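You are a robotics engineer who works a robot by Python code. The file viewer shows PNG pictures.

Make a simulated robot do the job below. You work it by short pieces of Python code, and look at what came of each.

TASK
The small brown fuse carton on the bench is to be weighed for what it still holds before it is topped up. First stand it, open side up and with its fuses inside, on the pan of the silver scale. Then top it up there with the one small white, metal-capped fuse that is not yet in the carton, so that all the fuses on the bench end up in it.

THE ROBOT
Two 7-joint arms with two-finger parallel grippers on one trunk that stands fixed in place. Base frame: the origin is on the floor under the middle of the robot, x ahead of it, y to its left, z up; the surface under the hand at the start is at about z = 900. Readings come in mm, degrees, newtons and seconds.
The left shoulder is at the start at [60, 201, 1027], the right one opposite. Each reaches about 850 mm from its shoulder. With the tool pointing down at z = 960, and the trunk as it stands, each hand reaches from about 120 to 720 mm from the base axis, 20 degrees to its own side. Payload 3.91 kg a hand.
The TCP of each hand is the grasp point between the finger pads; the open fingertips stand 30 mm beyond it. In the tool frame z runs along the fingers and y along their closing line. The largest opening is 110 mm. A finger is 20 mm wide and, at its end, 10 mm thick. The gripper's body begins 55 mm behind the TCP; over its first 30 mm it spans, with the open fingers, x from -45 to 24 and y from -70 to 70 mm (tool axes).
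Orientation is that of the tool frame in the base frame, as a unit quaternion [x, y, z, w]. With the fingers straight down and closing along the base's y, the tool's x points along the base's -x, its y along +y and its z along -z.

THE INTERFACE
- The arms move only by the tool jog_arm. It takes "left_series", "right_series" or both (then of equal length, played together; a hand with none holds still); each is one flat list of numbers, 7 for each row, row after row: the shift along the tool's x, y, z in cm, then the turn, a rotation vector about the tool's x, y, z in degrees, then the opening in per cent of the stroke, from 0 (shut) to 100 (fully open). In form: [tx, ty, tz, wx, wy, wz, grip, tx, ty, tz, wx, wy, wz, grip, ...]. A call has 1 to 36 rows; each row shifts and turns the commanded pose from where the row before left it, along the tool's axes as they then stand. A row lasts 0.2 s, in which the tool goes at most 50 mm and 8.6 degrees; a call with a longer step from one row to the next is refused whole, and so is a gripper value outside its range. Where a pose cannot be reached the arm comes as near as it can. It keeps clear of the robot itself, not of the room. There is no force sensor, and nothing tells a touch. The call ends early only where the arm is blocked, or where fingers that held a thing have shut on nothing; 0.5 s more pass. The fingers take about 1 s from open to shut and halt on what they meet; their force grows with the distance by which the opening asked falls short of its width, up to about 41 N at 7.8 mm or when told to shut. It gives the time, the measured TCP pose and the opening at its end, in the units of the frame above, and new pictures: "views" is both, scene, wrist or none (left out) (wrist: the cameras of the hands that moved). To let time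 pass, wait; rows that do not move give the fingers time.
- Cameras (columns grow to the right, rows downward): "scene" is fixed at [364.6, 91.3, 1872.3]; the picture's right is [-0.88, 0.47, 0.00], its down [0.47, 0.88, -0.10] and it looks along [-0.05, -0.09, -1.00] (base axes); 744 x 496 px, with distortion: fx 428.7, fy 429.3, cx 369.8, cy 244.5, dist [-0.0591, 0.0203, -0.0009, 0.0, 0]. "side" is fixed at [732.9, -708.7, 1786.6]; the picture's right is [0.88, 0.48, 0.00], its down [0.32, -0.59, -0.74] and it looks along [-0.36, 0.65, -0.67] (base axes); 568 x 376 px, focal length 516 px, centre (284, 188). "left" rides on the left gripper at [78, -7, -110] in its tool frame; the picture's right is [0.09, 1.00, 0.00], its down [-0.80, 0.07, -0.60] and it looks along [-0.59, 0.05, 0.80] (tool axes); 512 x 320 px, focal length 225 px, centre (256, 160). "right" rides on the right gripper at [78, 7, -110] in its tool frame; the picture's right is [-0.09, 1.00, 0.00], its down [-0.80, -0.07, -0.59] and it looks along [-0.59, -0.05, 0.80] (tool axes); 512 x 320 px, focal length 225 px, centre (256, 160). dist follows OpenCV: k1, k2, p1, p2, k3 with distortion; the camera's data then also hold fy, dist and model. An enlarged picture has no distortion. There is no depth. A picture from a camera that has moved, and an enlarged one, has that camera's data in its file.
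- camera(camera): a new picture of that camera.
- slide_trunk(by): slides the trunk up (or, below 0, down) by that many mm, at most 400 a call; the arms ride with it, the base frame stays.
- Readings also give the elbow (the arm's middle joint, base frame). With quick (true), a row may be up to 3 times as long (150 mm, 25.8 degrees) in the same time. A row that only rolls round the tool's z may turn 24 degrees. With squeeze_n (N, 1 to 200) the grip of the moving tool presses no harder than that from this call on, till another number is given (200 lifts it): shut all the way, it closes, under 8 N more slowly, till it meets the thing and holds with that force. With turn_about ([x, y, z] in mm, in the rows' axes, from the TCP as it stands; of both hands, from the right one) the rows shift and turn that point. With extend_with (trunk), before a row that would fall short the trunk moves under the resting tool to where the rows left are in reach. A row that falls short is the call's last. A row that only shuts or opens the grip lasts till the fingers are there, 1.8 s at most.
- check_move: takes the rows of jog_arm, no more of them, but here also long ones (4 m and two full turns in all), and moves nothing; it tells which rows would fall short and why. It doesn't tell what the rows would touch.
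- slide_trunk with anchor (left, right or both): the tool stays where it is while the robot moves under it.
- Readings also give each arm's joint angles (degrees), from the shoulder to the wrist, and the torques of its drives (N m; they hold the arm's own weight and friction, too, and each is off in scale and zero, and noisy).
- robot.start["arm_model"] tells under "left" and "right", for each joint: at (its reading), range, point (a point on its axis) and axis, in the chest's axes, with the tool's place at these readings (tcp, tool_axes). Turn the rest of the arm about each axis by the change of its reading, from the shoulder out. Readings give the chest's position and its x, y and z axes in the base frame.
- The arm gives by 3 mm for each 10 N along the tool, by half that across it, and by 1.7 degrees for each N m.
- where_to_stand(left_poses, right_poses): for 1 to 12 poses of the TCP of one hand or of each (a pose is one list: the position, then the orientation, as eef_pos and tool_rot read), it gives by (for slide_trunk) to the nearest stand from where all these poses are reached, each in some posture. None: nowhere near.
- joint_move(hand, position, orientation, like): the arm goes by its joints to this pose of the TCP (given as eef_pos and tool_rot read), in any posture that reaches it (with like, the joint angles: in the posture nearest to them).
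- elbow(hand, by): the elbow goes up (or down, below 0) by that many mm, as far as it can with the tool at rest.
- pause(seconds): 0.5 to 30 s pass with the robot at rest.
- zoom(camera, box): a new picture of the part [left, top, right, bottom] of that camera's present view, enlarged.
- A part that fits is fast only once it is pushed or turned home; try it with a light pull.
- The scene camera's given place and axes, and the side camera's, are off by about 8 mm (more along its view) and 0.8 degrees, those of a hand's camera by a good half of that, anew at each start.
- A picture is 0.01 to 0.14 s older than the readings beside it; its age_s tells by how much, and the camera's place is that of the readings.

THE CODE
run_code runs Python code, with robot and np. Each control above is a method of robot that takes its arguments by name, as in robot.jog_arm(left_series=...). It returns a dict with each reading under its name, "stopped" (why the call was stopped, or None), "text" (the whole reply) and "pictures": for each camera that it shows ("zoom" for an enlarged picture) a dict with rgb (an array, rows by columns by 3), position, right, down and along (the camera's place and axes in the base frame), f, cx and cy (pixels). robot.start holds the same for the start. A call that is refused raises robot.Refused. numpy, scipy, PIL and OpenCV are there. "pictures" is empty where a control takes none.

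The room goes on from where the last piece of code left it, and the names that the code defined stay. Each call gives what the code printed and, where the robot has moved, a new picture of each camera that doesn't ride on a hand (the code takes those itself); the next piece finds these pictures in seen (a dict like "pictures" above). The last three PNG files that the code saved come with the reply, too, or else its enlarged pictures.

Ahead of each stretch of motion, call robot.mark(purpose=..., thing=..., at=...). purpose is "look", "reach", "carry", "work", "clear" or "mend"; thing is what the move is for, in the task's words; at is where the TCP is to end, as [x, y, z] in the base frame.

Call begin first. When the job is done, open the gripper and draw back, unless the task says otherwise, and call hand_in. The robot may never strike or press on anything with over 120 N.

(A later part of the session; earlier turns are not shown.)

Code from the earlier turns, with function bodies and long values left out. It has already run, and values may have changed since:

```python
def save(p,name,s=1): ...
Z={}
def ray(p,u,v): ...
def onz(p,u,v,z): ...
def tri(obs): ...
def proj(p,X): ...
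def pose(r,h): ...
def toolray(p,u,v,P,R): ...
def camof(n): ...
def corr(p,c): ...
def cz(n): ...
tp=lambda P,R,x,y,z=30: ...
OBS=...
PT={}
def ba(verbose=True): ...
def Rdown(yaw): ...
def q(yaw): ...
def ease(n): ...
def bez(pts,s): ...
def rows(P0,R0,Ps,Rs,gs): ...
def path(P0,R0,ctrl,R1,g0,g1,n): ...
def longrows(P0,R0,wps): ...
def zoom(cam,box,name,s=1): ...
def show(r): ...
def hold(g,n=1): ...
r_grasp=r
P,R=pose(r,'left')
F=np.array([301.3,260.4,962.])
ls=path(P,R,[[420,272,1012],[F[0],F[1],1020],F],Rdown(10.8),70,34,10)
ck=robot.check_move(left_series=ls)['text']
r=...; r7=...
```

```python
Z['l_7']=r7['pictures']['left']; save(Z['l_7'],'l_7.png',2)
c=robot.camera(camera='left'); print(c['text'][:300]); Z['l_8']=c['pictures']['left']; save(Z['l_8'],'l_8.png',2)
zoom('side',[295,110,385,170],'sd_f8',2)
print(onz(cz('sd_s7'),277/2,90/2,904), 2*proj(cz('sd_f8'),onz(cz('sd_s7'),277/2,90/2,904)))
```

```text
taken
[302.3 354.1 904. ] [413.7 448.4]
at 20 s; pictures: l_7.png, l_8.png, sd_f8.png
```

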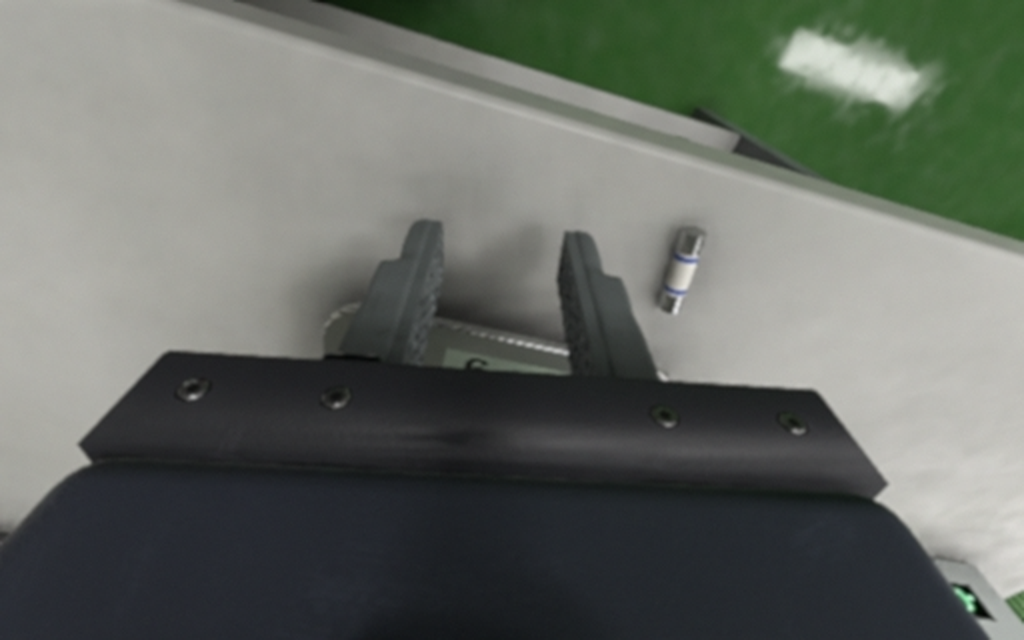

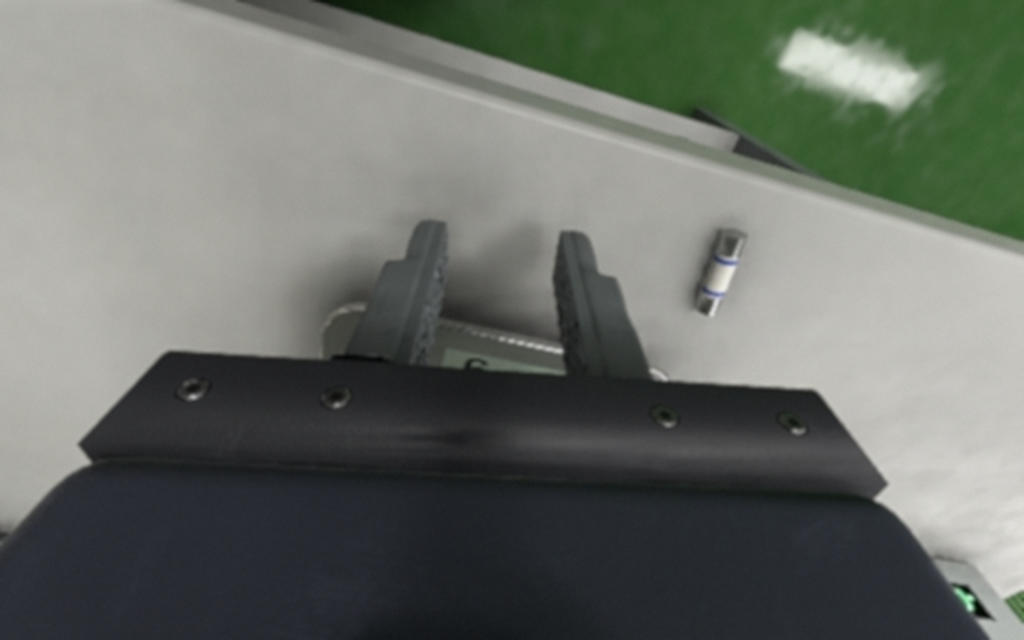

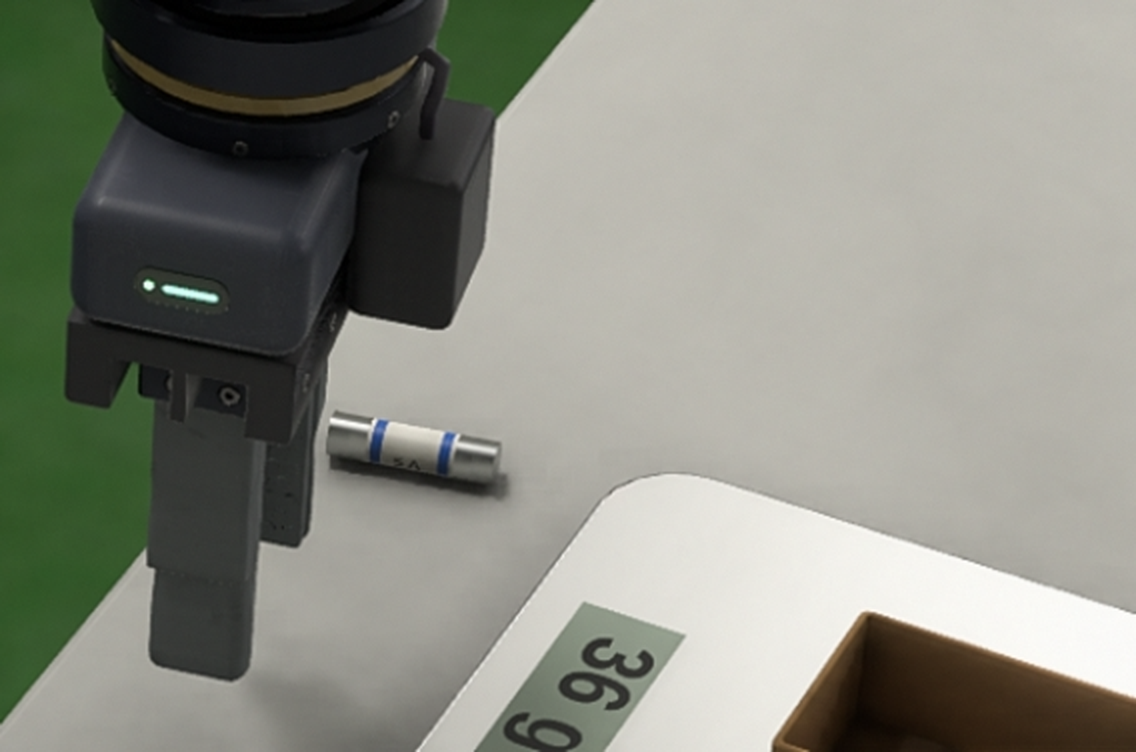

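```python
zoom('left',[315,105,405,165],'l_9f',2)
zoom('scene',[335,360,395,415],'sc_c9',2)
zoom('side',[340,150,410,200],'sd_c9',2)
print(onz(cz('l_8'),721/2,275/2,904), 2*proj(cz('l_9f'),onz(cz('l_8'),721/2,275/2,904)))
print(Z['l_7']['position'],Z['l_8']['position'],Z['l_9f']['position'])
```

```text
[302.1 354.4 904. ] [517.5 346.6]
[ 227.7  239.3 1071.6] [ 228.   239.5 1071.4] [ 228.   239.5 1071.4]
at 20 s; pictures: l_9f.png, sc_c9.png, sd_c9.png
```

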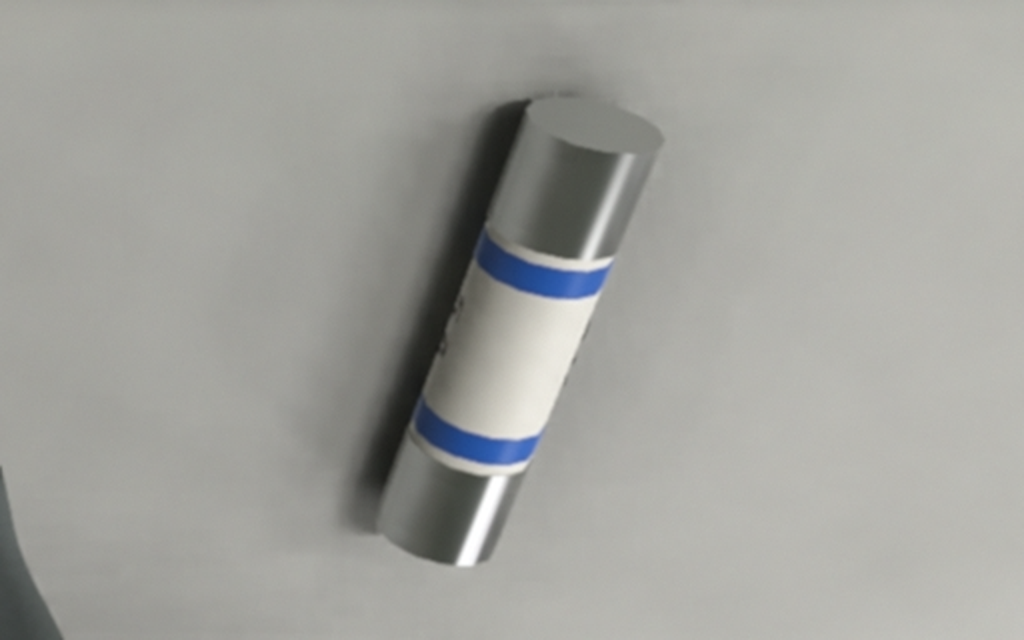

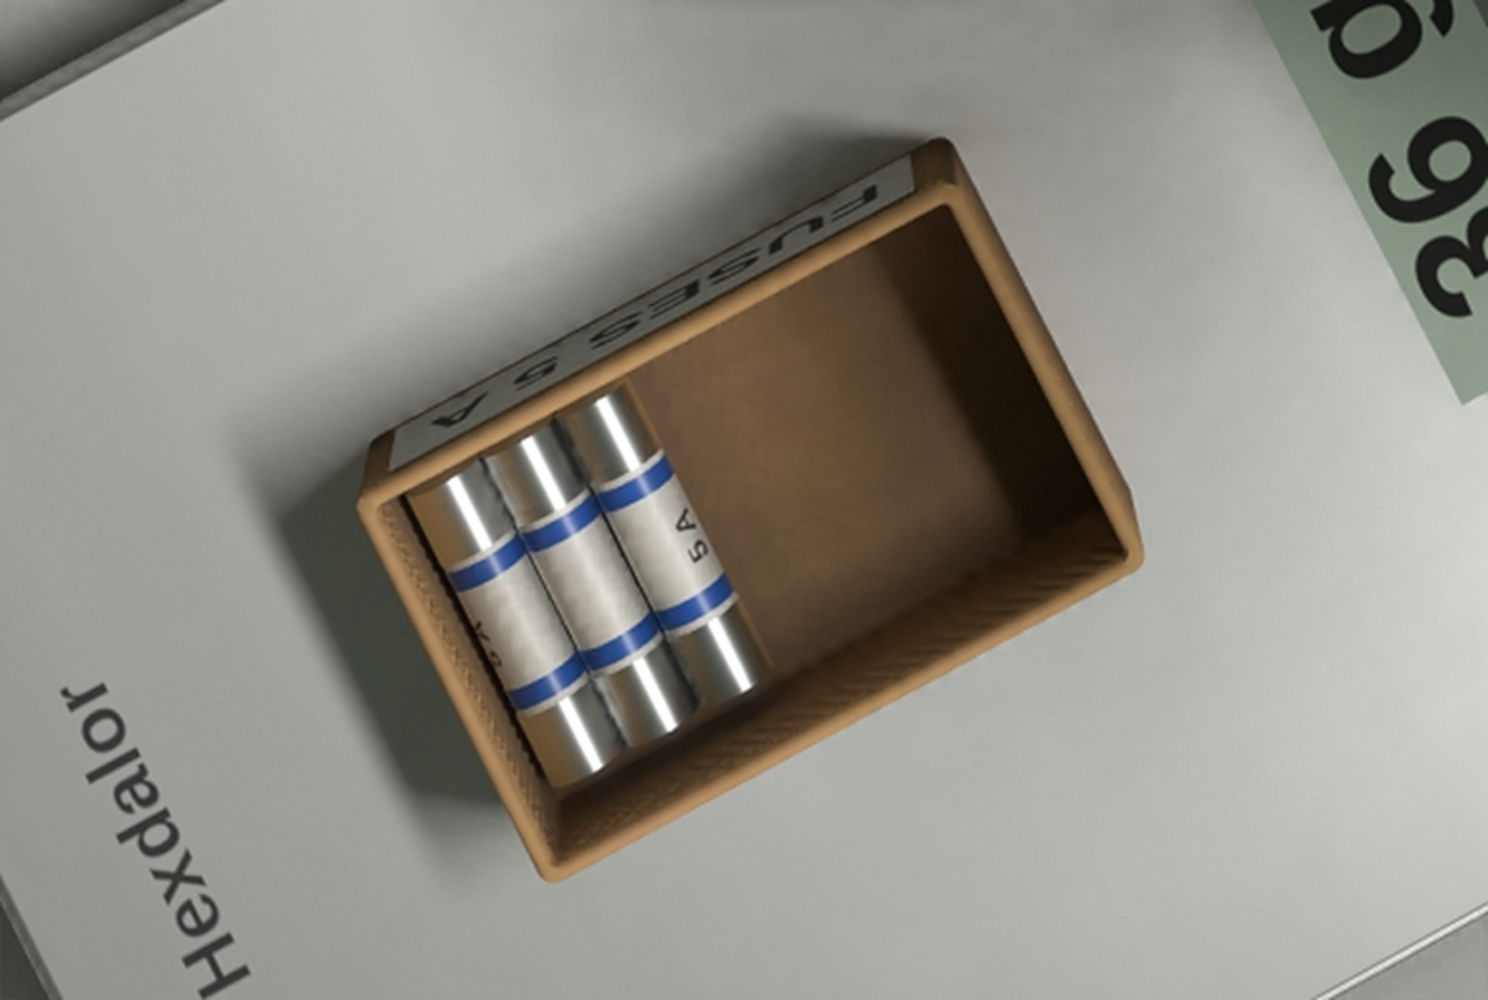

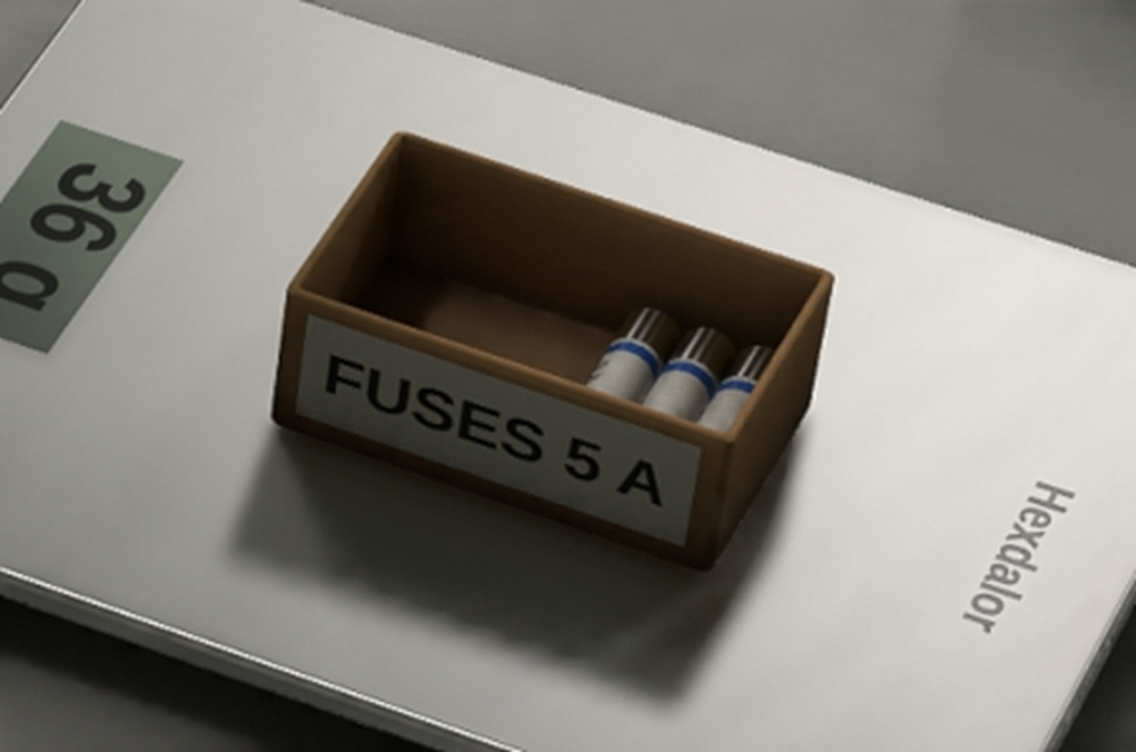

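```python
def add(n,d,s=2):
    for k,(u,v) in d.items(): OBS.append((n,k,u/2,v/2,s))
add('l_6y',{'c1A':(298,114),'c1B':(678,150),'c1C':(593,634),'c1D':(302,614),'c1Ab':(327,65),'c1Bb':(648,96)},3)
add('sc_c9',{'c1A':(958,178),'c1B':(1146,563),'c1C':(546,886),'c1D':(356,500),'c1Ab':(947,134),'c1Db':(370,440)},2)
add('sd_c9',{'c1A':(288,291),'c1B':(398,130),'c1C':(835,273),'c1D':(734,443),'c1Ab':(272,423),'c1Db':(710,571)},2)
add('l_9f',{'f1n':(594,125),'f1f':(437,527)},4)
add('sd_f8',{'f1n':(331,431),'f1f':(497,462)},2)
add('l_2y',{'c0A':(294,92),'c0B':(742,134),'c0Ab':(338,28),'c0Bb':(698,63)},5)
ba()
for z in (903,905):
    a=onz(cz('l_9f'),594/2,125/2,z); b=onz(cz('l_9f'),437/2,527/2,z); print(z,(a+b)/2,np.linalg.norm(a-b),np.degrees(np.arctan2(*(b-a)[1::-1])))
    a=onz(cz('sd_f8'),331/2,431/2,z); b=onz(cz('sd_f8'),497/2,462/2,z); print(z,(a+b)/2,np.linalg.norm(a-b),np.degrees(np.arctan2(*(b-a)[1::-1])))
# fingertip check in the side view
P,R=pose(r7,'left')
for x,y in[(-10,17),(10,17),(-10,-27),(10,-27)]: print(x,y,2*proj(cz('sd_f8'),tp(P,R,x,y)))
P,R=pose(r_grasp,'left')
for x,y in[(-10,-25),(10,-25),(-10,-35),(10,-35)]: print(x,y,2*proj(cz('sd_c2'),tp(P,R,x,y)))
```

```text
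code7:42: RuntimeWarning: invalid value encountered in sqrt
  cov=np.linalg.inv(s.jac.T@s.jac); sd=np.sqrt(np.diag(cov))
sc [1.32, -1.49, 3.67, 0.18, 0.18, -0.1]
sd [-0.82, -2.04, -13.27, -0.46, 0.54, -0.01]
l [2.35, 2.61, 3.07, -0.04, -0.19, 0.32]
r [-2.34, 1.02, 7.22, -0.19, -0.5, -0.72]
T [375.5 223.9 916.8] +- [0.6 0.6 1.6]
c0A [ 423.7 -167.8  926.9] +- [0.5 0.4 1.1]
c0Ab [ 423.1 -167.8  898. ] +- [0.6 0.6 1.9]
c0B [ 414.7 -119.8  926.6] +- [0.4 0.4 1.1]
c0Bb [ 414.9 -120.4  897.3] +- [0.6 0.6 1.7]
c0C [ 492.5 -105.9  928. ] +- [0.6 0.5 1. ]
c0Cb [ 492.5 -105.4  899.6] +- [1.1 1.4 3.2]
c0D [ 501.2 -153.7  927.3] +- [0.6 0.5 1.1]
c1A [427.8 251.5 944.2] +- [0.5 0.5 1.1]
c1Ab [428.2 251.6 914.3] +- [0.5 0.6 1.2]
c1B [428.5 300.9 944.1] +- [0.5 0.6 1.3]
c1Bb [  3734.4   2749.9 -16416.3] +- [nan nan nan]
c1C [507.8 300.2 944.6] +- [0.6 0.6 1.2]
c1D [507.4 250.9 944.4] +- [0.6 0.6 1.1]
c1Db [507.2 250.4 915.9] +- [0.6 0.7 1.3]
d0 [363.9 248.9 915.3] +- [0.6 0.7 1.5]
d1 [363.9 308.7 915.2] +- [0.6 0.8 1.6]
d2 [388.  308.9 915.5] +- [0.6 0.8 1.6]
d3 [388.  249.6 914.7] +- [0.6 0.7 1.4]
f1f [321.  359.1 901.8] +- [0.8 1.2 1.5]
f1n [284.  351.2 902.5] +- [0.7 1.3 1.8]
fuse [301.9 261.2 901.4] +- [0.6 0.7 1.9]
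rms 0.5284404791565821 []
903 [302.  354.4 903. ] 37.09297467131138 11.23208046762041
903 [302.9 354.6 903. ] 38.14367719470265 11.710515724089378
905 [301.1 353.1 905. ] 36.64997308852603 11.232080467620378
905 [303.9 352.2 905. ] 38.05834645668697 11.710515724089584
-10 17 [292.6 541.6]
10 17 [202.2 522.4]
-10 -27 [237.1 667.5]
10 -27 [144.9 647.5]
-10 -25 [583.6 537.2]
10 -25 [473.9 507.4]
-10 -35 [567.1 583.6]
10 -35 [456.7 553.4]
at 20 s; pictures: none, as the robot has not moved
```

```python
OBS[:]=[o for o in OBS if not(isinstance(o[1],str) and o[1]=='c1Bb')]
P,R=pose(r7,'left')
for u,v in[(278,390),(641,419)]:
    o,d=toolray(cz('l_7y'),u/2,v/2,P,R); print('tip',o+d*(30-o[2])/d[2])
F=np.array([302.4,354.5,930.])
ctrl=[[302.4,350,968],[302.4,354.5,966],F]
print(bez([P]+ctrl,ease(9)))
robot.mark(purpose="reach",thing="small white, metal-capped fuse",at=F.tolist())
r=robot.jog_arm(left_series=path(P,R,ctrl,Rdown(11.4),34,34,9),views='wrist'); show(r); r10=r
zoom('left',[190,70,330,170],'l_10y',2)
zoom('side',[305,120,365,165],'sd_f10',2);
```

```text
tip [  9.5 -19.2  30. ]
tip [ 9.4 18.4 30. ]
[[301.7 263.  962.4]
 [301.8 274.  963. ]
 [301.9 289.9 963.9]
 [302.1 308.8 964.6]
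 [302.2 328.7 964.1]
 [302.4 346.7 958.9]
 [302.4 353.8 945.1]
 [302.4 354.5 934.1]
 [302.4 354.5 930. ]]
21.7 None [302.2 355.5 928.9] ypr [11.5  0.  -0.1] grip 33.6 [-1.73, -5.94, 1.4, -3.61, -0.12, 0.12, 0.07]
at 22 s; pictures: scene, side, l_10y.png, sd_f10.png
```

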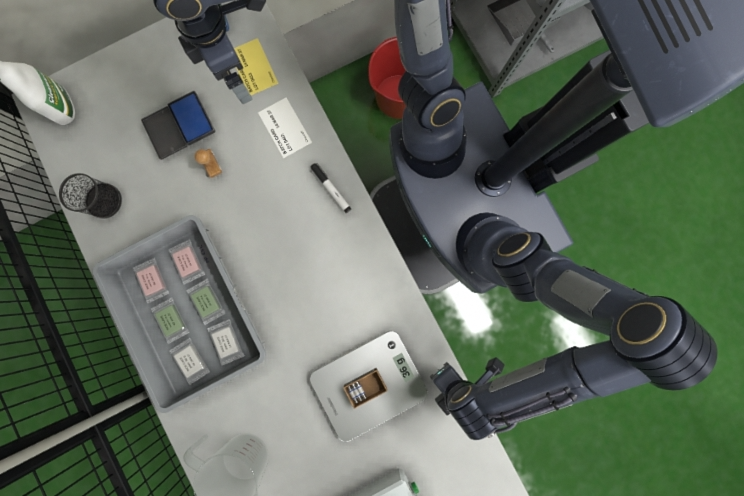

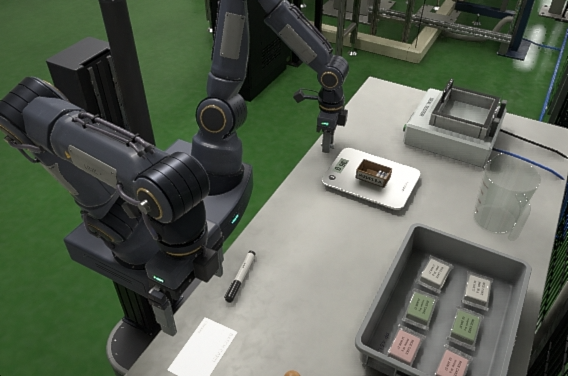

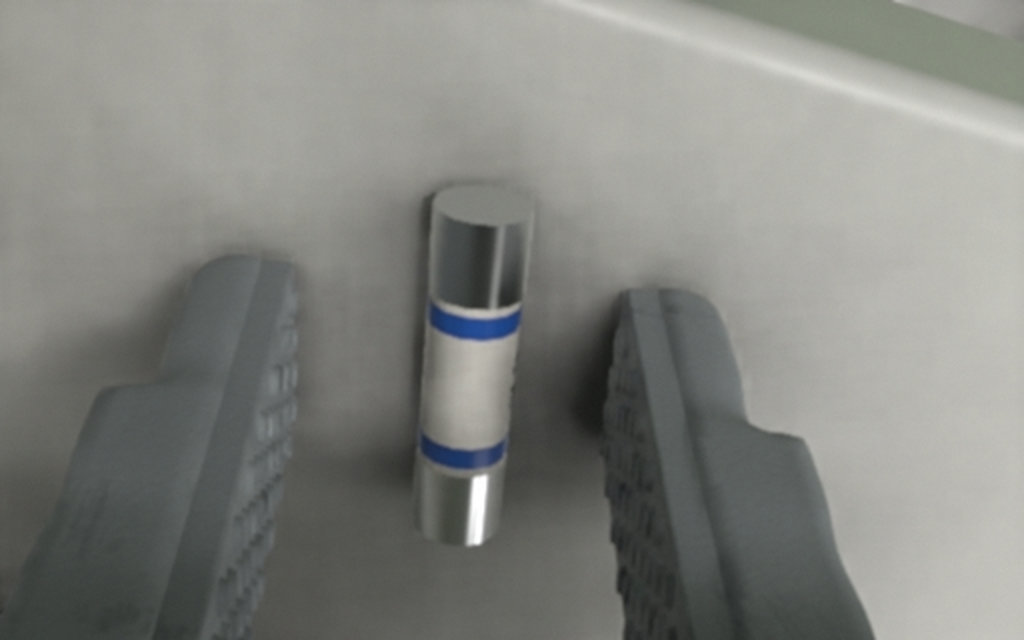

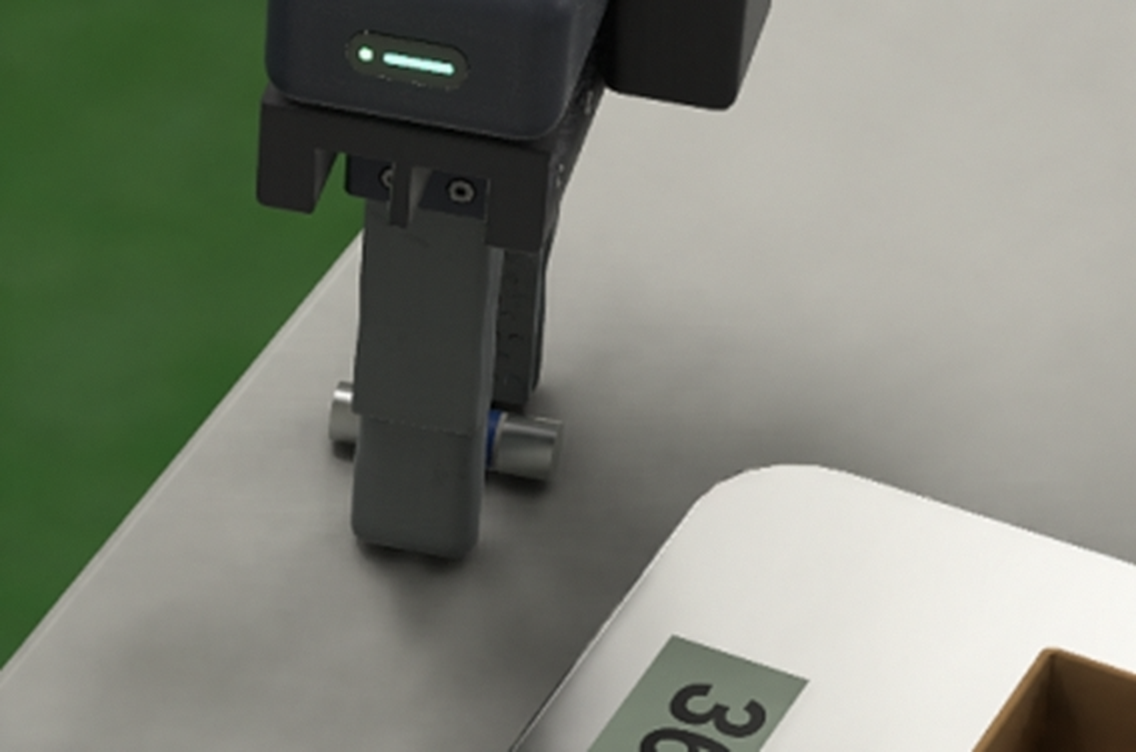

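```python
robot.mark(purpose="reach",thing="small white, metal-capped fuse",at=F.tolist())
r=robot.jog_arm(left_series=hold(0),squeeze_n=10,views='wrist'); show(r); r11=r
zoom('left',[190,70,330,170],'l_11y',2)
zoom('side',[305,120,365,165],'sd_f11',2);
```

```text
23.8 None [301.9 355.7 929. ] ypr [11.6  0.  -0.2] grip 8.7 [-1.98, -5.34, 1.85, -4.58, 0.03, -0.27, 0.05]
at 24 s; pictures: scene, side, l_11y.png, sd_f11.png
```

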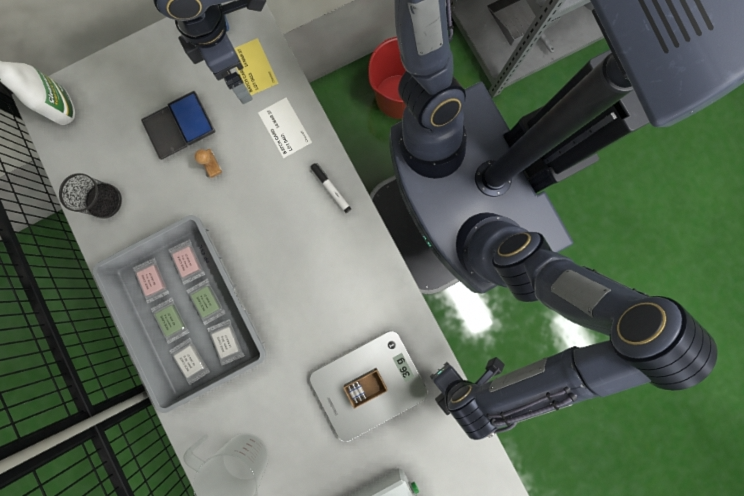

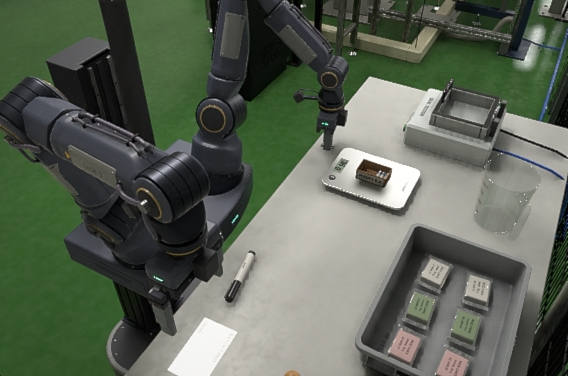

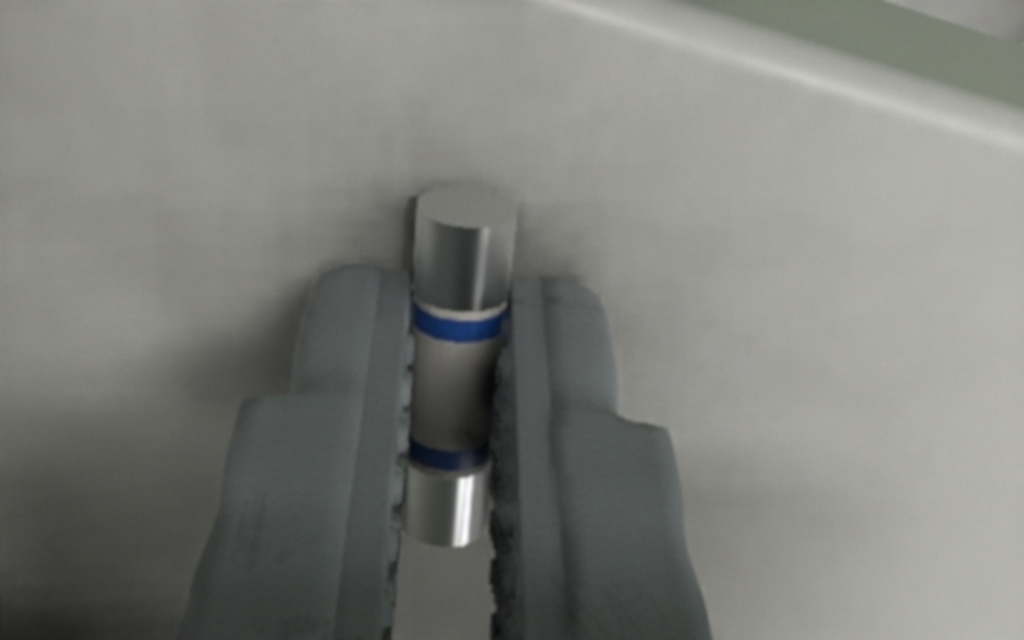

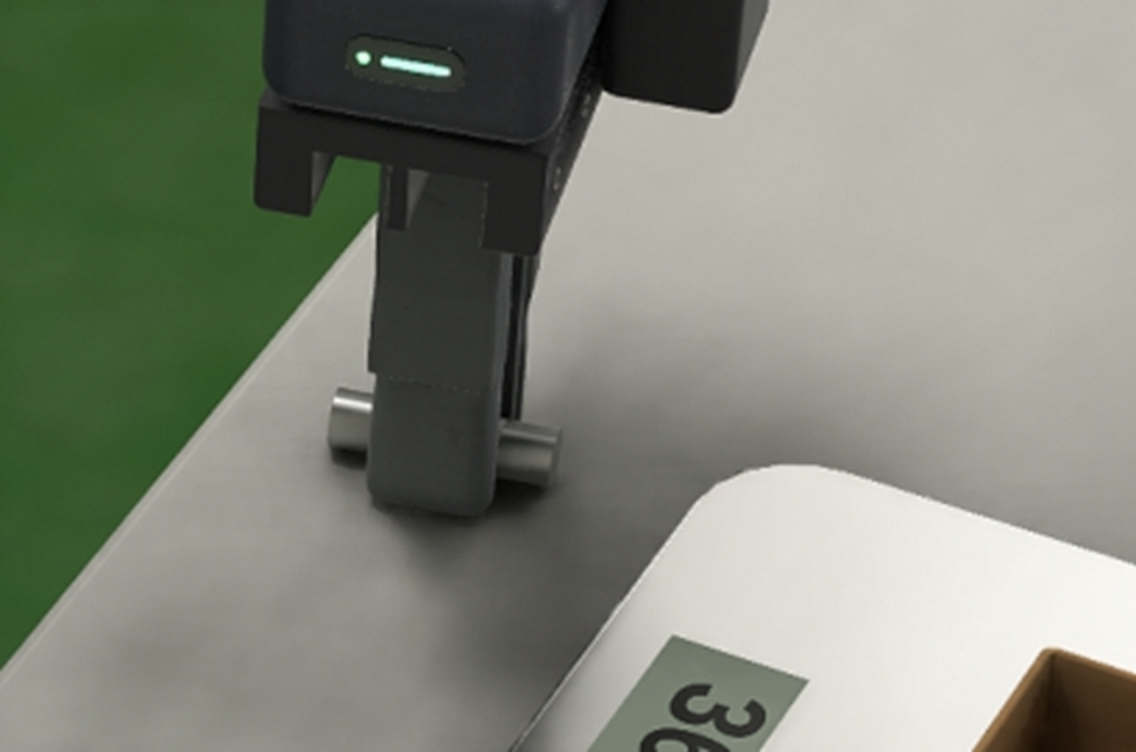

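```python
P,R=pose(r,'left')
for zz in (25,27):
    e=[]
    for u,v in[(467,206),(445,520)]:
        o,d=toolray(cz('l_11y'),u/2,v/2,P,R); e.append(o+d*(zz-o[2])/d[2])
    print(e)
E=np.array([452.5,276,986.])
ctrl=[P+[0,0,90],E+[-10,5,40],E]
print(bez([P]+ctrl,ease(16)))
ls=path(P,R,ctrl,Rdown(89.5),0,0,16)
ck=robot.check_move(left_series=ls)['text']; print(ck)
if 'every row' in ck:
    robot.mark(purpose="carry",thing="small white, metal-capped fuse",at=[452.5,276.,950.])
    r=robot.jog_arm(left_series=ls,views='wrist'); show(r); r12=r
    zoom('left',[130,50,330,175],'l_12y',2)
    zoom('side',[340,150,410,200],'sd_c12',2)
```

```text
[array([19.4, -0.4, 25. ]), array([-18.1,  -0.1,  25. ])]
[array([18.6, -0.3, 27. ]), array([-19.4,  -0.1,  27. ])]
[[ 301.9  355.7  931.5]
 [ 302.4  355.4  938.4]
 [ 304.5  354.3  949. ]
 [ 309.3  351.7  961.9]
 [ 318.1  347.1  975.2]
 [ 330.6  340.5  987.1]
 [ 345.9  332.3  996.7]
 [ 363.   323.3 1003.5]
 [ 380.7  313.9 1007.6]
 [ 398.2  304.6 1009.2]
 [ 414.6  296.  1008.5]
 [ 429.   288.3 1005.5]
 [ 440.6  282.2 1000.4]
 [ 448.3  278.2  994. ]
 [ 451.8  276.4  988.3]
 [ 452.5  276.   986. ]]
every row is in reach
27.5 None [452.  275.6 987.4] ypr [89.5 -0.1 -0.6] grip 8.7 [-3.55, -10.83, 1.81, -5.27, -0.07, -0.08, -0.02]
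at 27 s; pictures: scene, side, l_12y.png, sd_c12.png
```

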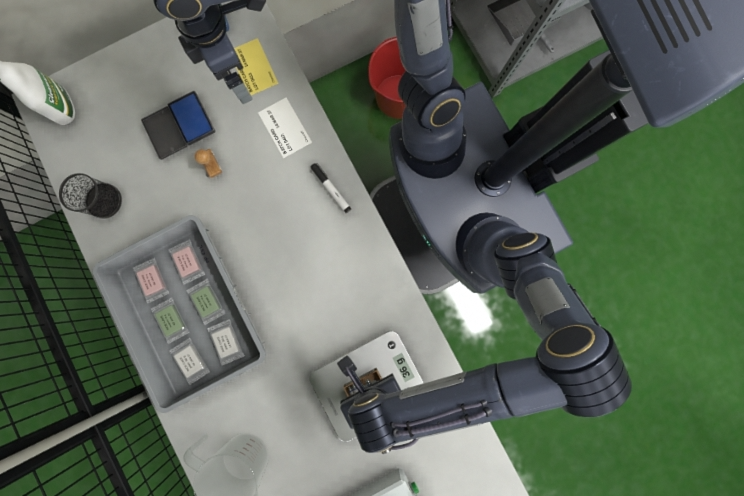

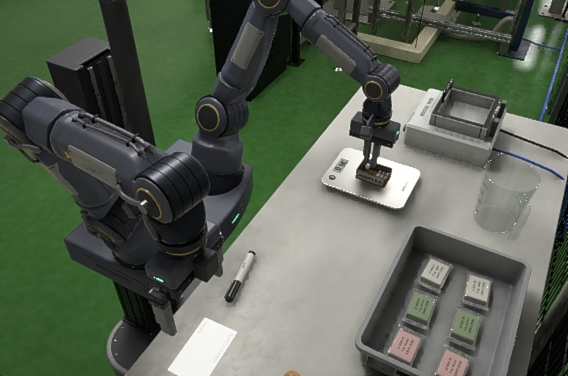

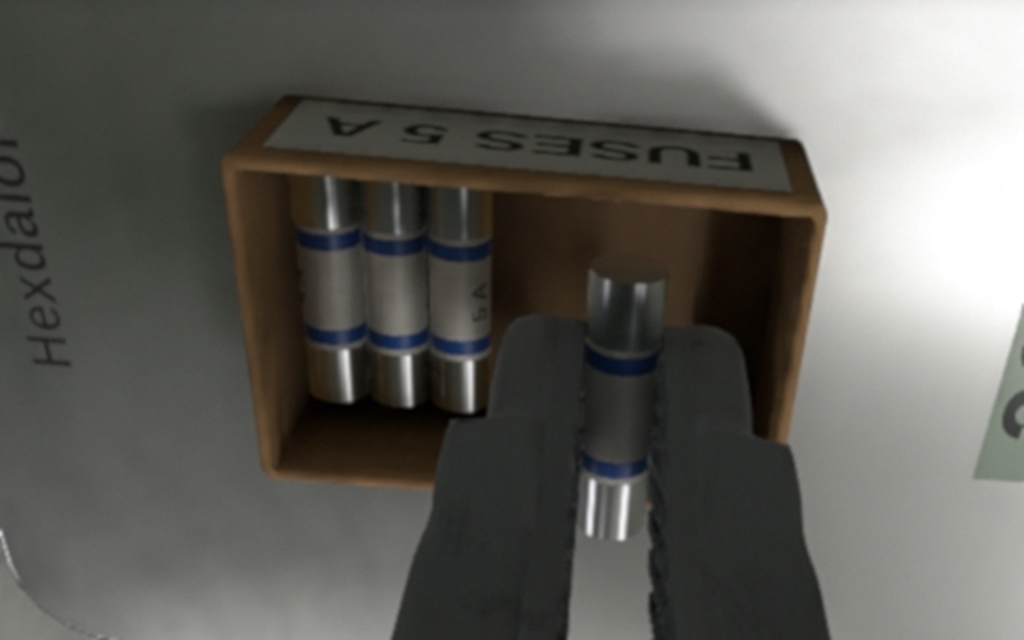

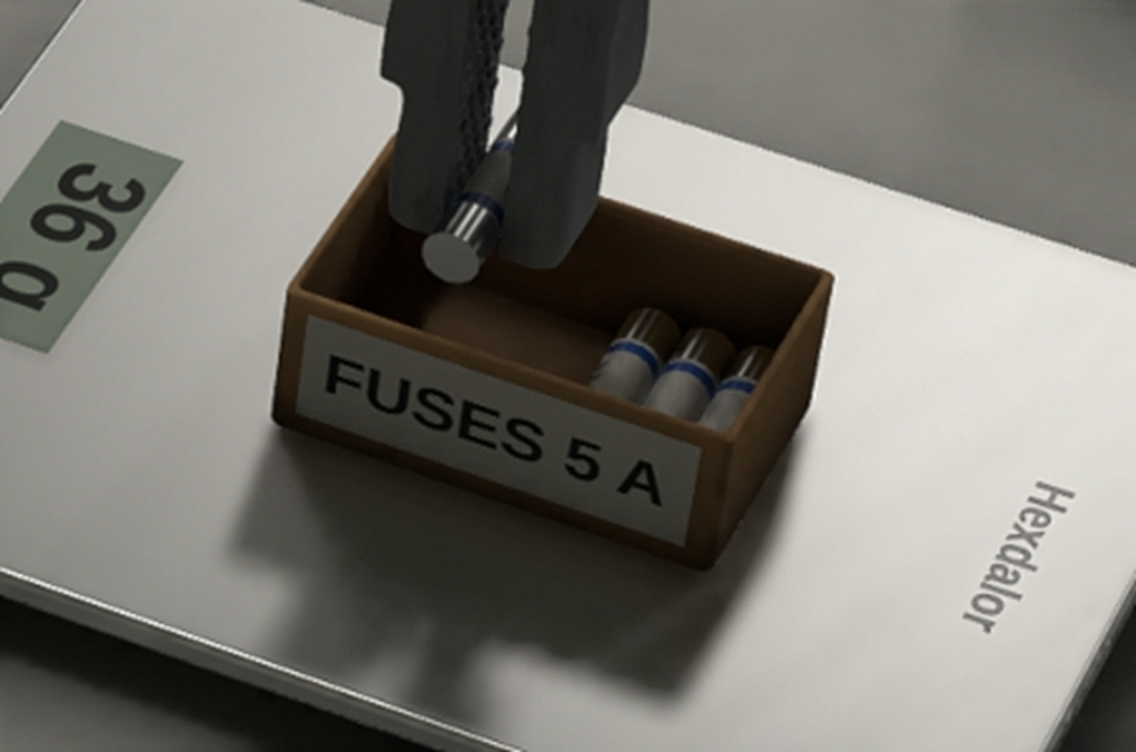

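```python
P,R=pose(r,'left')
for k in ['c1A','c1D','c1C','c1Ab','c1Db']: print(k,2*proj(cz('l_12y'),PT[k]))
d={'c1A':(828,211),'c1D':(222,160),'c1C':(264,477),'c1Ab':(801,140),'c1Db':(284,95)}
sdp={'c1A':(288,291),'c1C':(835,273),'c1D':(734,443),'c1Ab':(272,423),'c1Db':(710,571)}
for k,(u,v) in d.items(): print(k,PT[k],onz(cz('l_12y'),u/2,v/2,PT[k][2]),tri([(cz('l_12y'),u/2,v/2),(cz('sd_c12'),sdp[k][0]/2,sdp[k][1]/2)]))
print('fuse near end',tri([(cz('l_12y'),628/2,269/2),(cz('sd_c12'),451/2,257/2)]),tp(P,R,19,-.3,26))
print('third fuse edge',onz(cz('l_12y'),492/2,300/2,923))
print('inner rim',[onz(cz('l_12y'),u/2,v/2,944.4) for u,v in[(812,218),(238,171),(278,468)]])
```

```text
c1A [831.2 193.3]
c1D [220.1 141.7]
c1C [263.5 467.4]
c1Ab [804.6 127.3]
c1Db [279.1  80.6]
c1A [427.8 251.5 944.2] [427.8 253.9 944.2] (array([427.1, 254.9, 941.3]), [0.2, 0.2])
c1D [507.4 250.9 944.4] [507.5 253.2 944.4] (array([507.6, 253.4, 942.9]), [0.6, 0.6])
c1C [507.8 300.2 944.6] [508.  302.  944.6] (array([507.7, 301.7, 944. ]), [0.6, 0.6])
c1Ab [428.2 251.6 914.3] [428.4 253.5 914.3] (array([427.8, 254. , 912.4]), [0.3, 0.3])
c1Db [507.2 250.4 915.9] [506.7 252.4 915.9] (array([507.3, 252.9, 914. ]), [0.1, 0.1])
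fuse near end (array([453.5, 258.6, 957. ]), [0.4, 0.4]) [452.4 256.6 961.4]
third fuse edge [475.  279.6 923. ]
inner rim [array([429.8, 254.9, 944.4]), array([505.6, 254.5, 944.4]), array([505.7, 300.3, 944.4])]
at 27 s; pictures: none, as the robot has not moved
```

```python
E=np.array([452.7,277.5,951.0])
robot.mark(purpose="carry",thing="small white, metal-capped fuse",at=E.tolist())
r=robot.jog_arm(left_series=path(P,R,[[E[0],E[1],984],[E[0],E[1],978],E],Rdown(89.5),0,0,7),views='wrist'); show(r); r13=r
zoom('left',[115,60,335,197],'l_13y',2)
zoom('side',[330,145,410,200],'sd_c13',2);
```

```text
29.0 None [453.1 279.  951.8] ypr [89.6  0.   0.2] grip 8.7 [-3.69, -10.25, 1.21, -3.97, -0.05, 0.07, 0.02]
at 29 s; pictures: scene, side, l_13y.png, sd_c13.png
```

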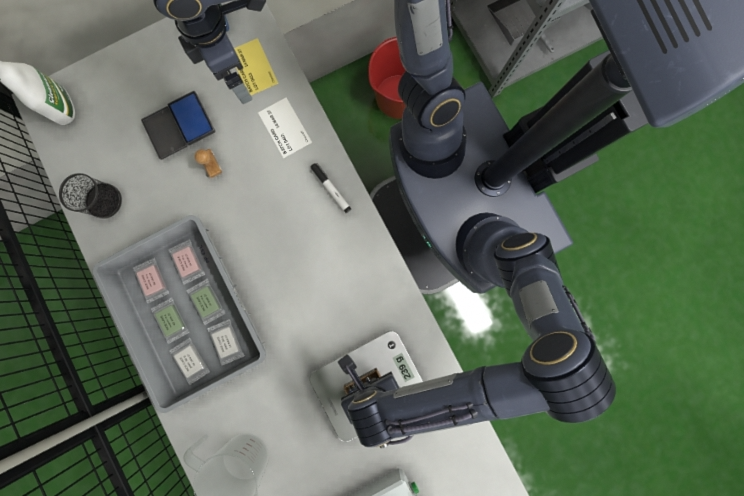

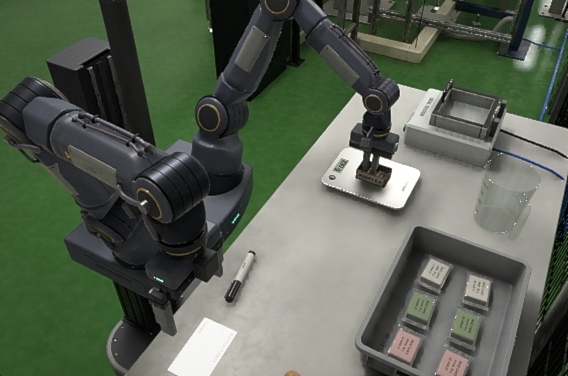

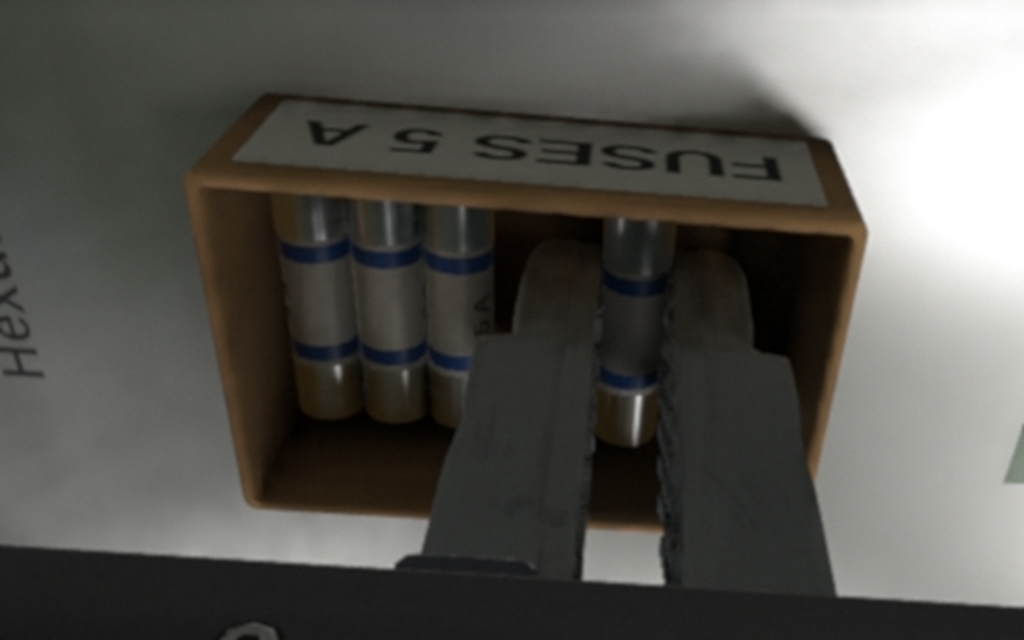

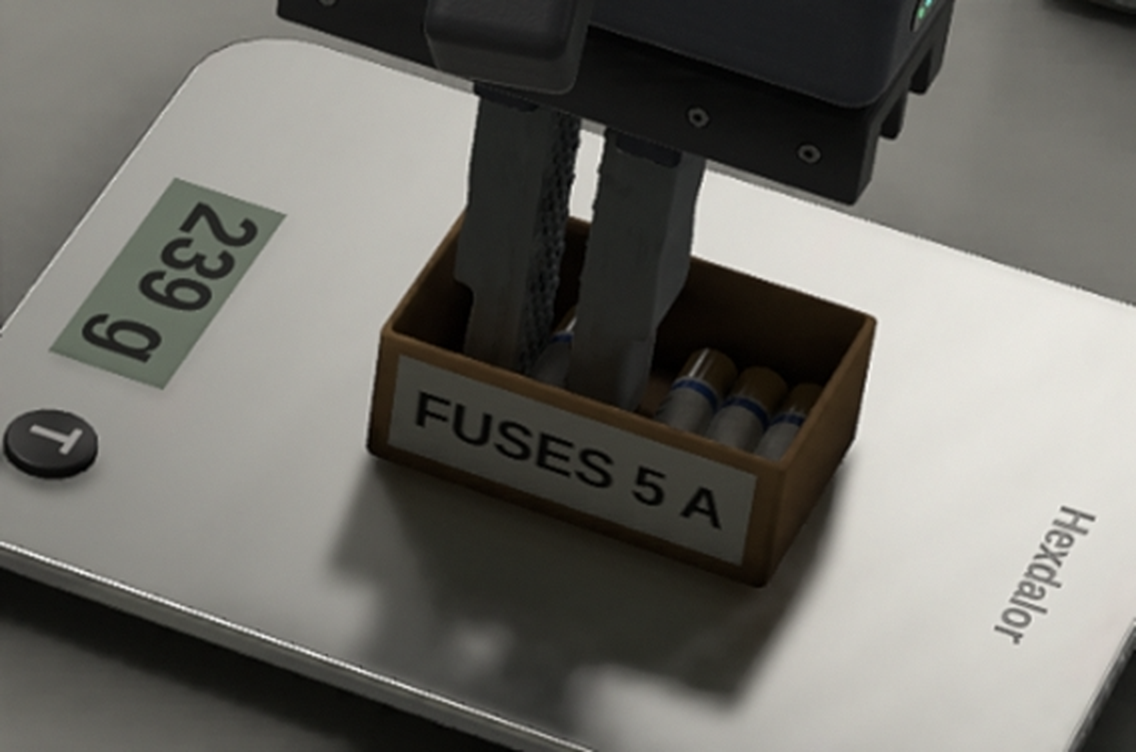

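```python
P,R=pose(r,'left')
E=np.array([430,285,1100.])
n=11; s=ease(n)
Ps=bez([P,P+[0,0,70],P+[0,0,110],E],s)
gs=16+(70-16)*np.clip((Ps[:,2]-1000)/70,0,1)
print(np.c_[Ps,gs])
robot.mark(purpose="clear",thing="small white, metal-capped fuse",at=E.tolist())
r=robot.jog_arm(left_series=hold(16,2)+rows(P,R,Ps,[R]*n,gs),views='wrist'); show(r)
zoom('left',[170,0,330,100],'l_14y',2)
zoom('side',[320,140,425,215],'sd_c14',2);
```

```text
[[ 453.1  279.   955.3   16. ]
 [ 453.1  279.   965.1   16. ]
 [ 453.   279.   979.6   16. ]
 [ 452.8  279.1  997.6   16. ]
 [ 452.   279.3 1017.6   29.5]
 [ 450.2  279.8 1038.2   45.5]
 [ 446.8  280.6 1057.9   60.7]
 [ 441.8  281.9 1075.1   70. ]
 [ 436.3  283.4 1088.4   70. ]
 [ 431.8  284.5 1097.    70. ]
 [ 430.   285.  1100.    70. ]]
32.3 None [ 431.5  284.1 1099.5] ypr [89.6 -0.1 -0.1] grip 69.6 [-3.03, -7.78, 2.03, -6.16, -0.03, 0.09, -0.03]
at 32 s; pictures: scene, side, l_14y.png, sd_c14.png
```

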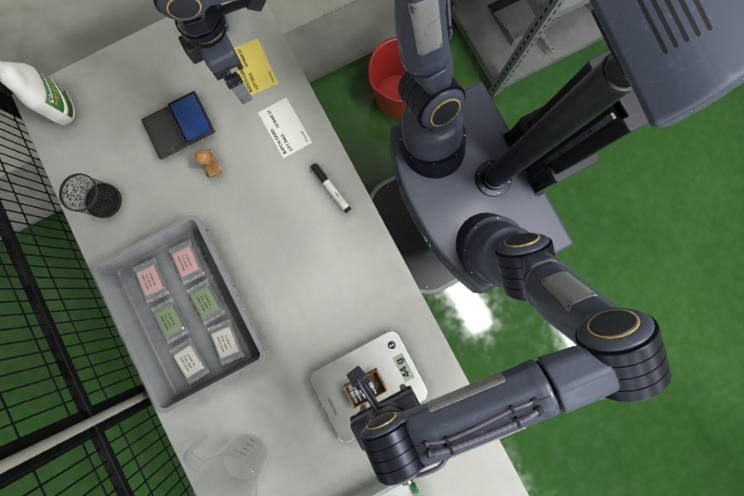

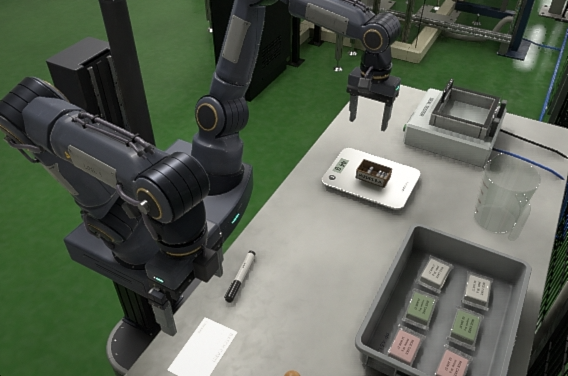

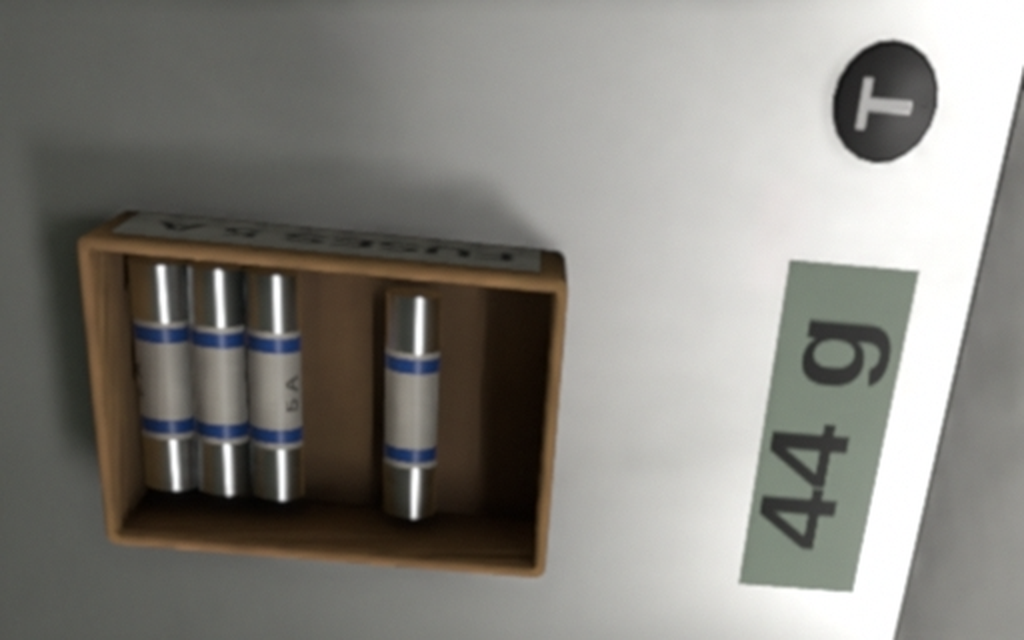

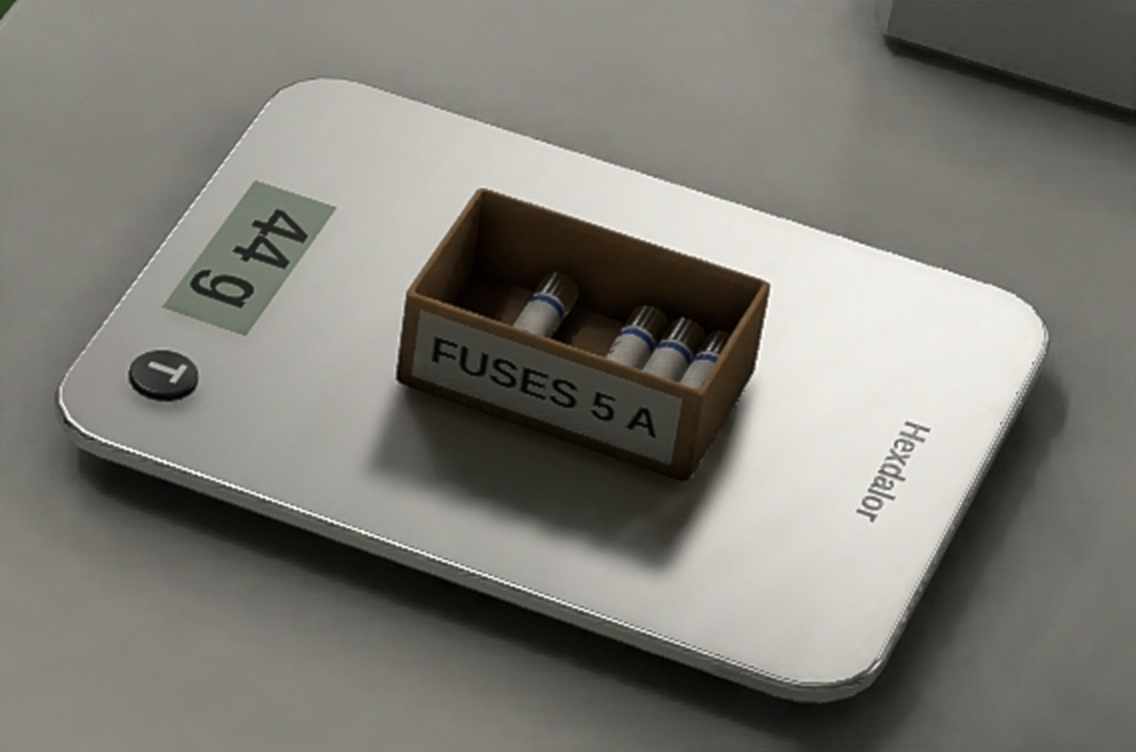

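Request:
hand_in()

```text
Handed in.
```

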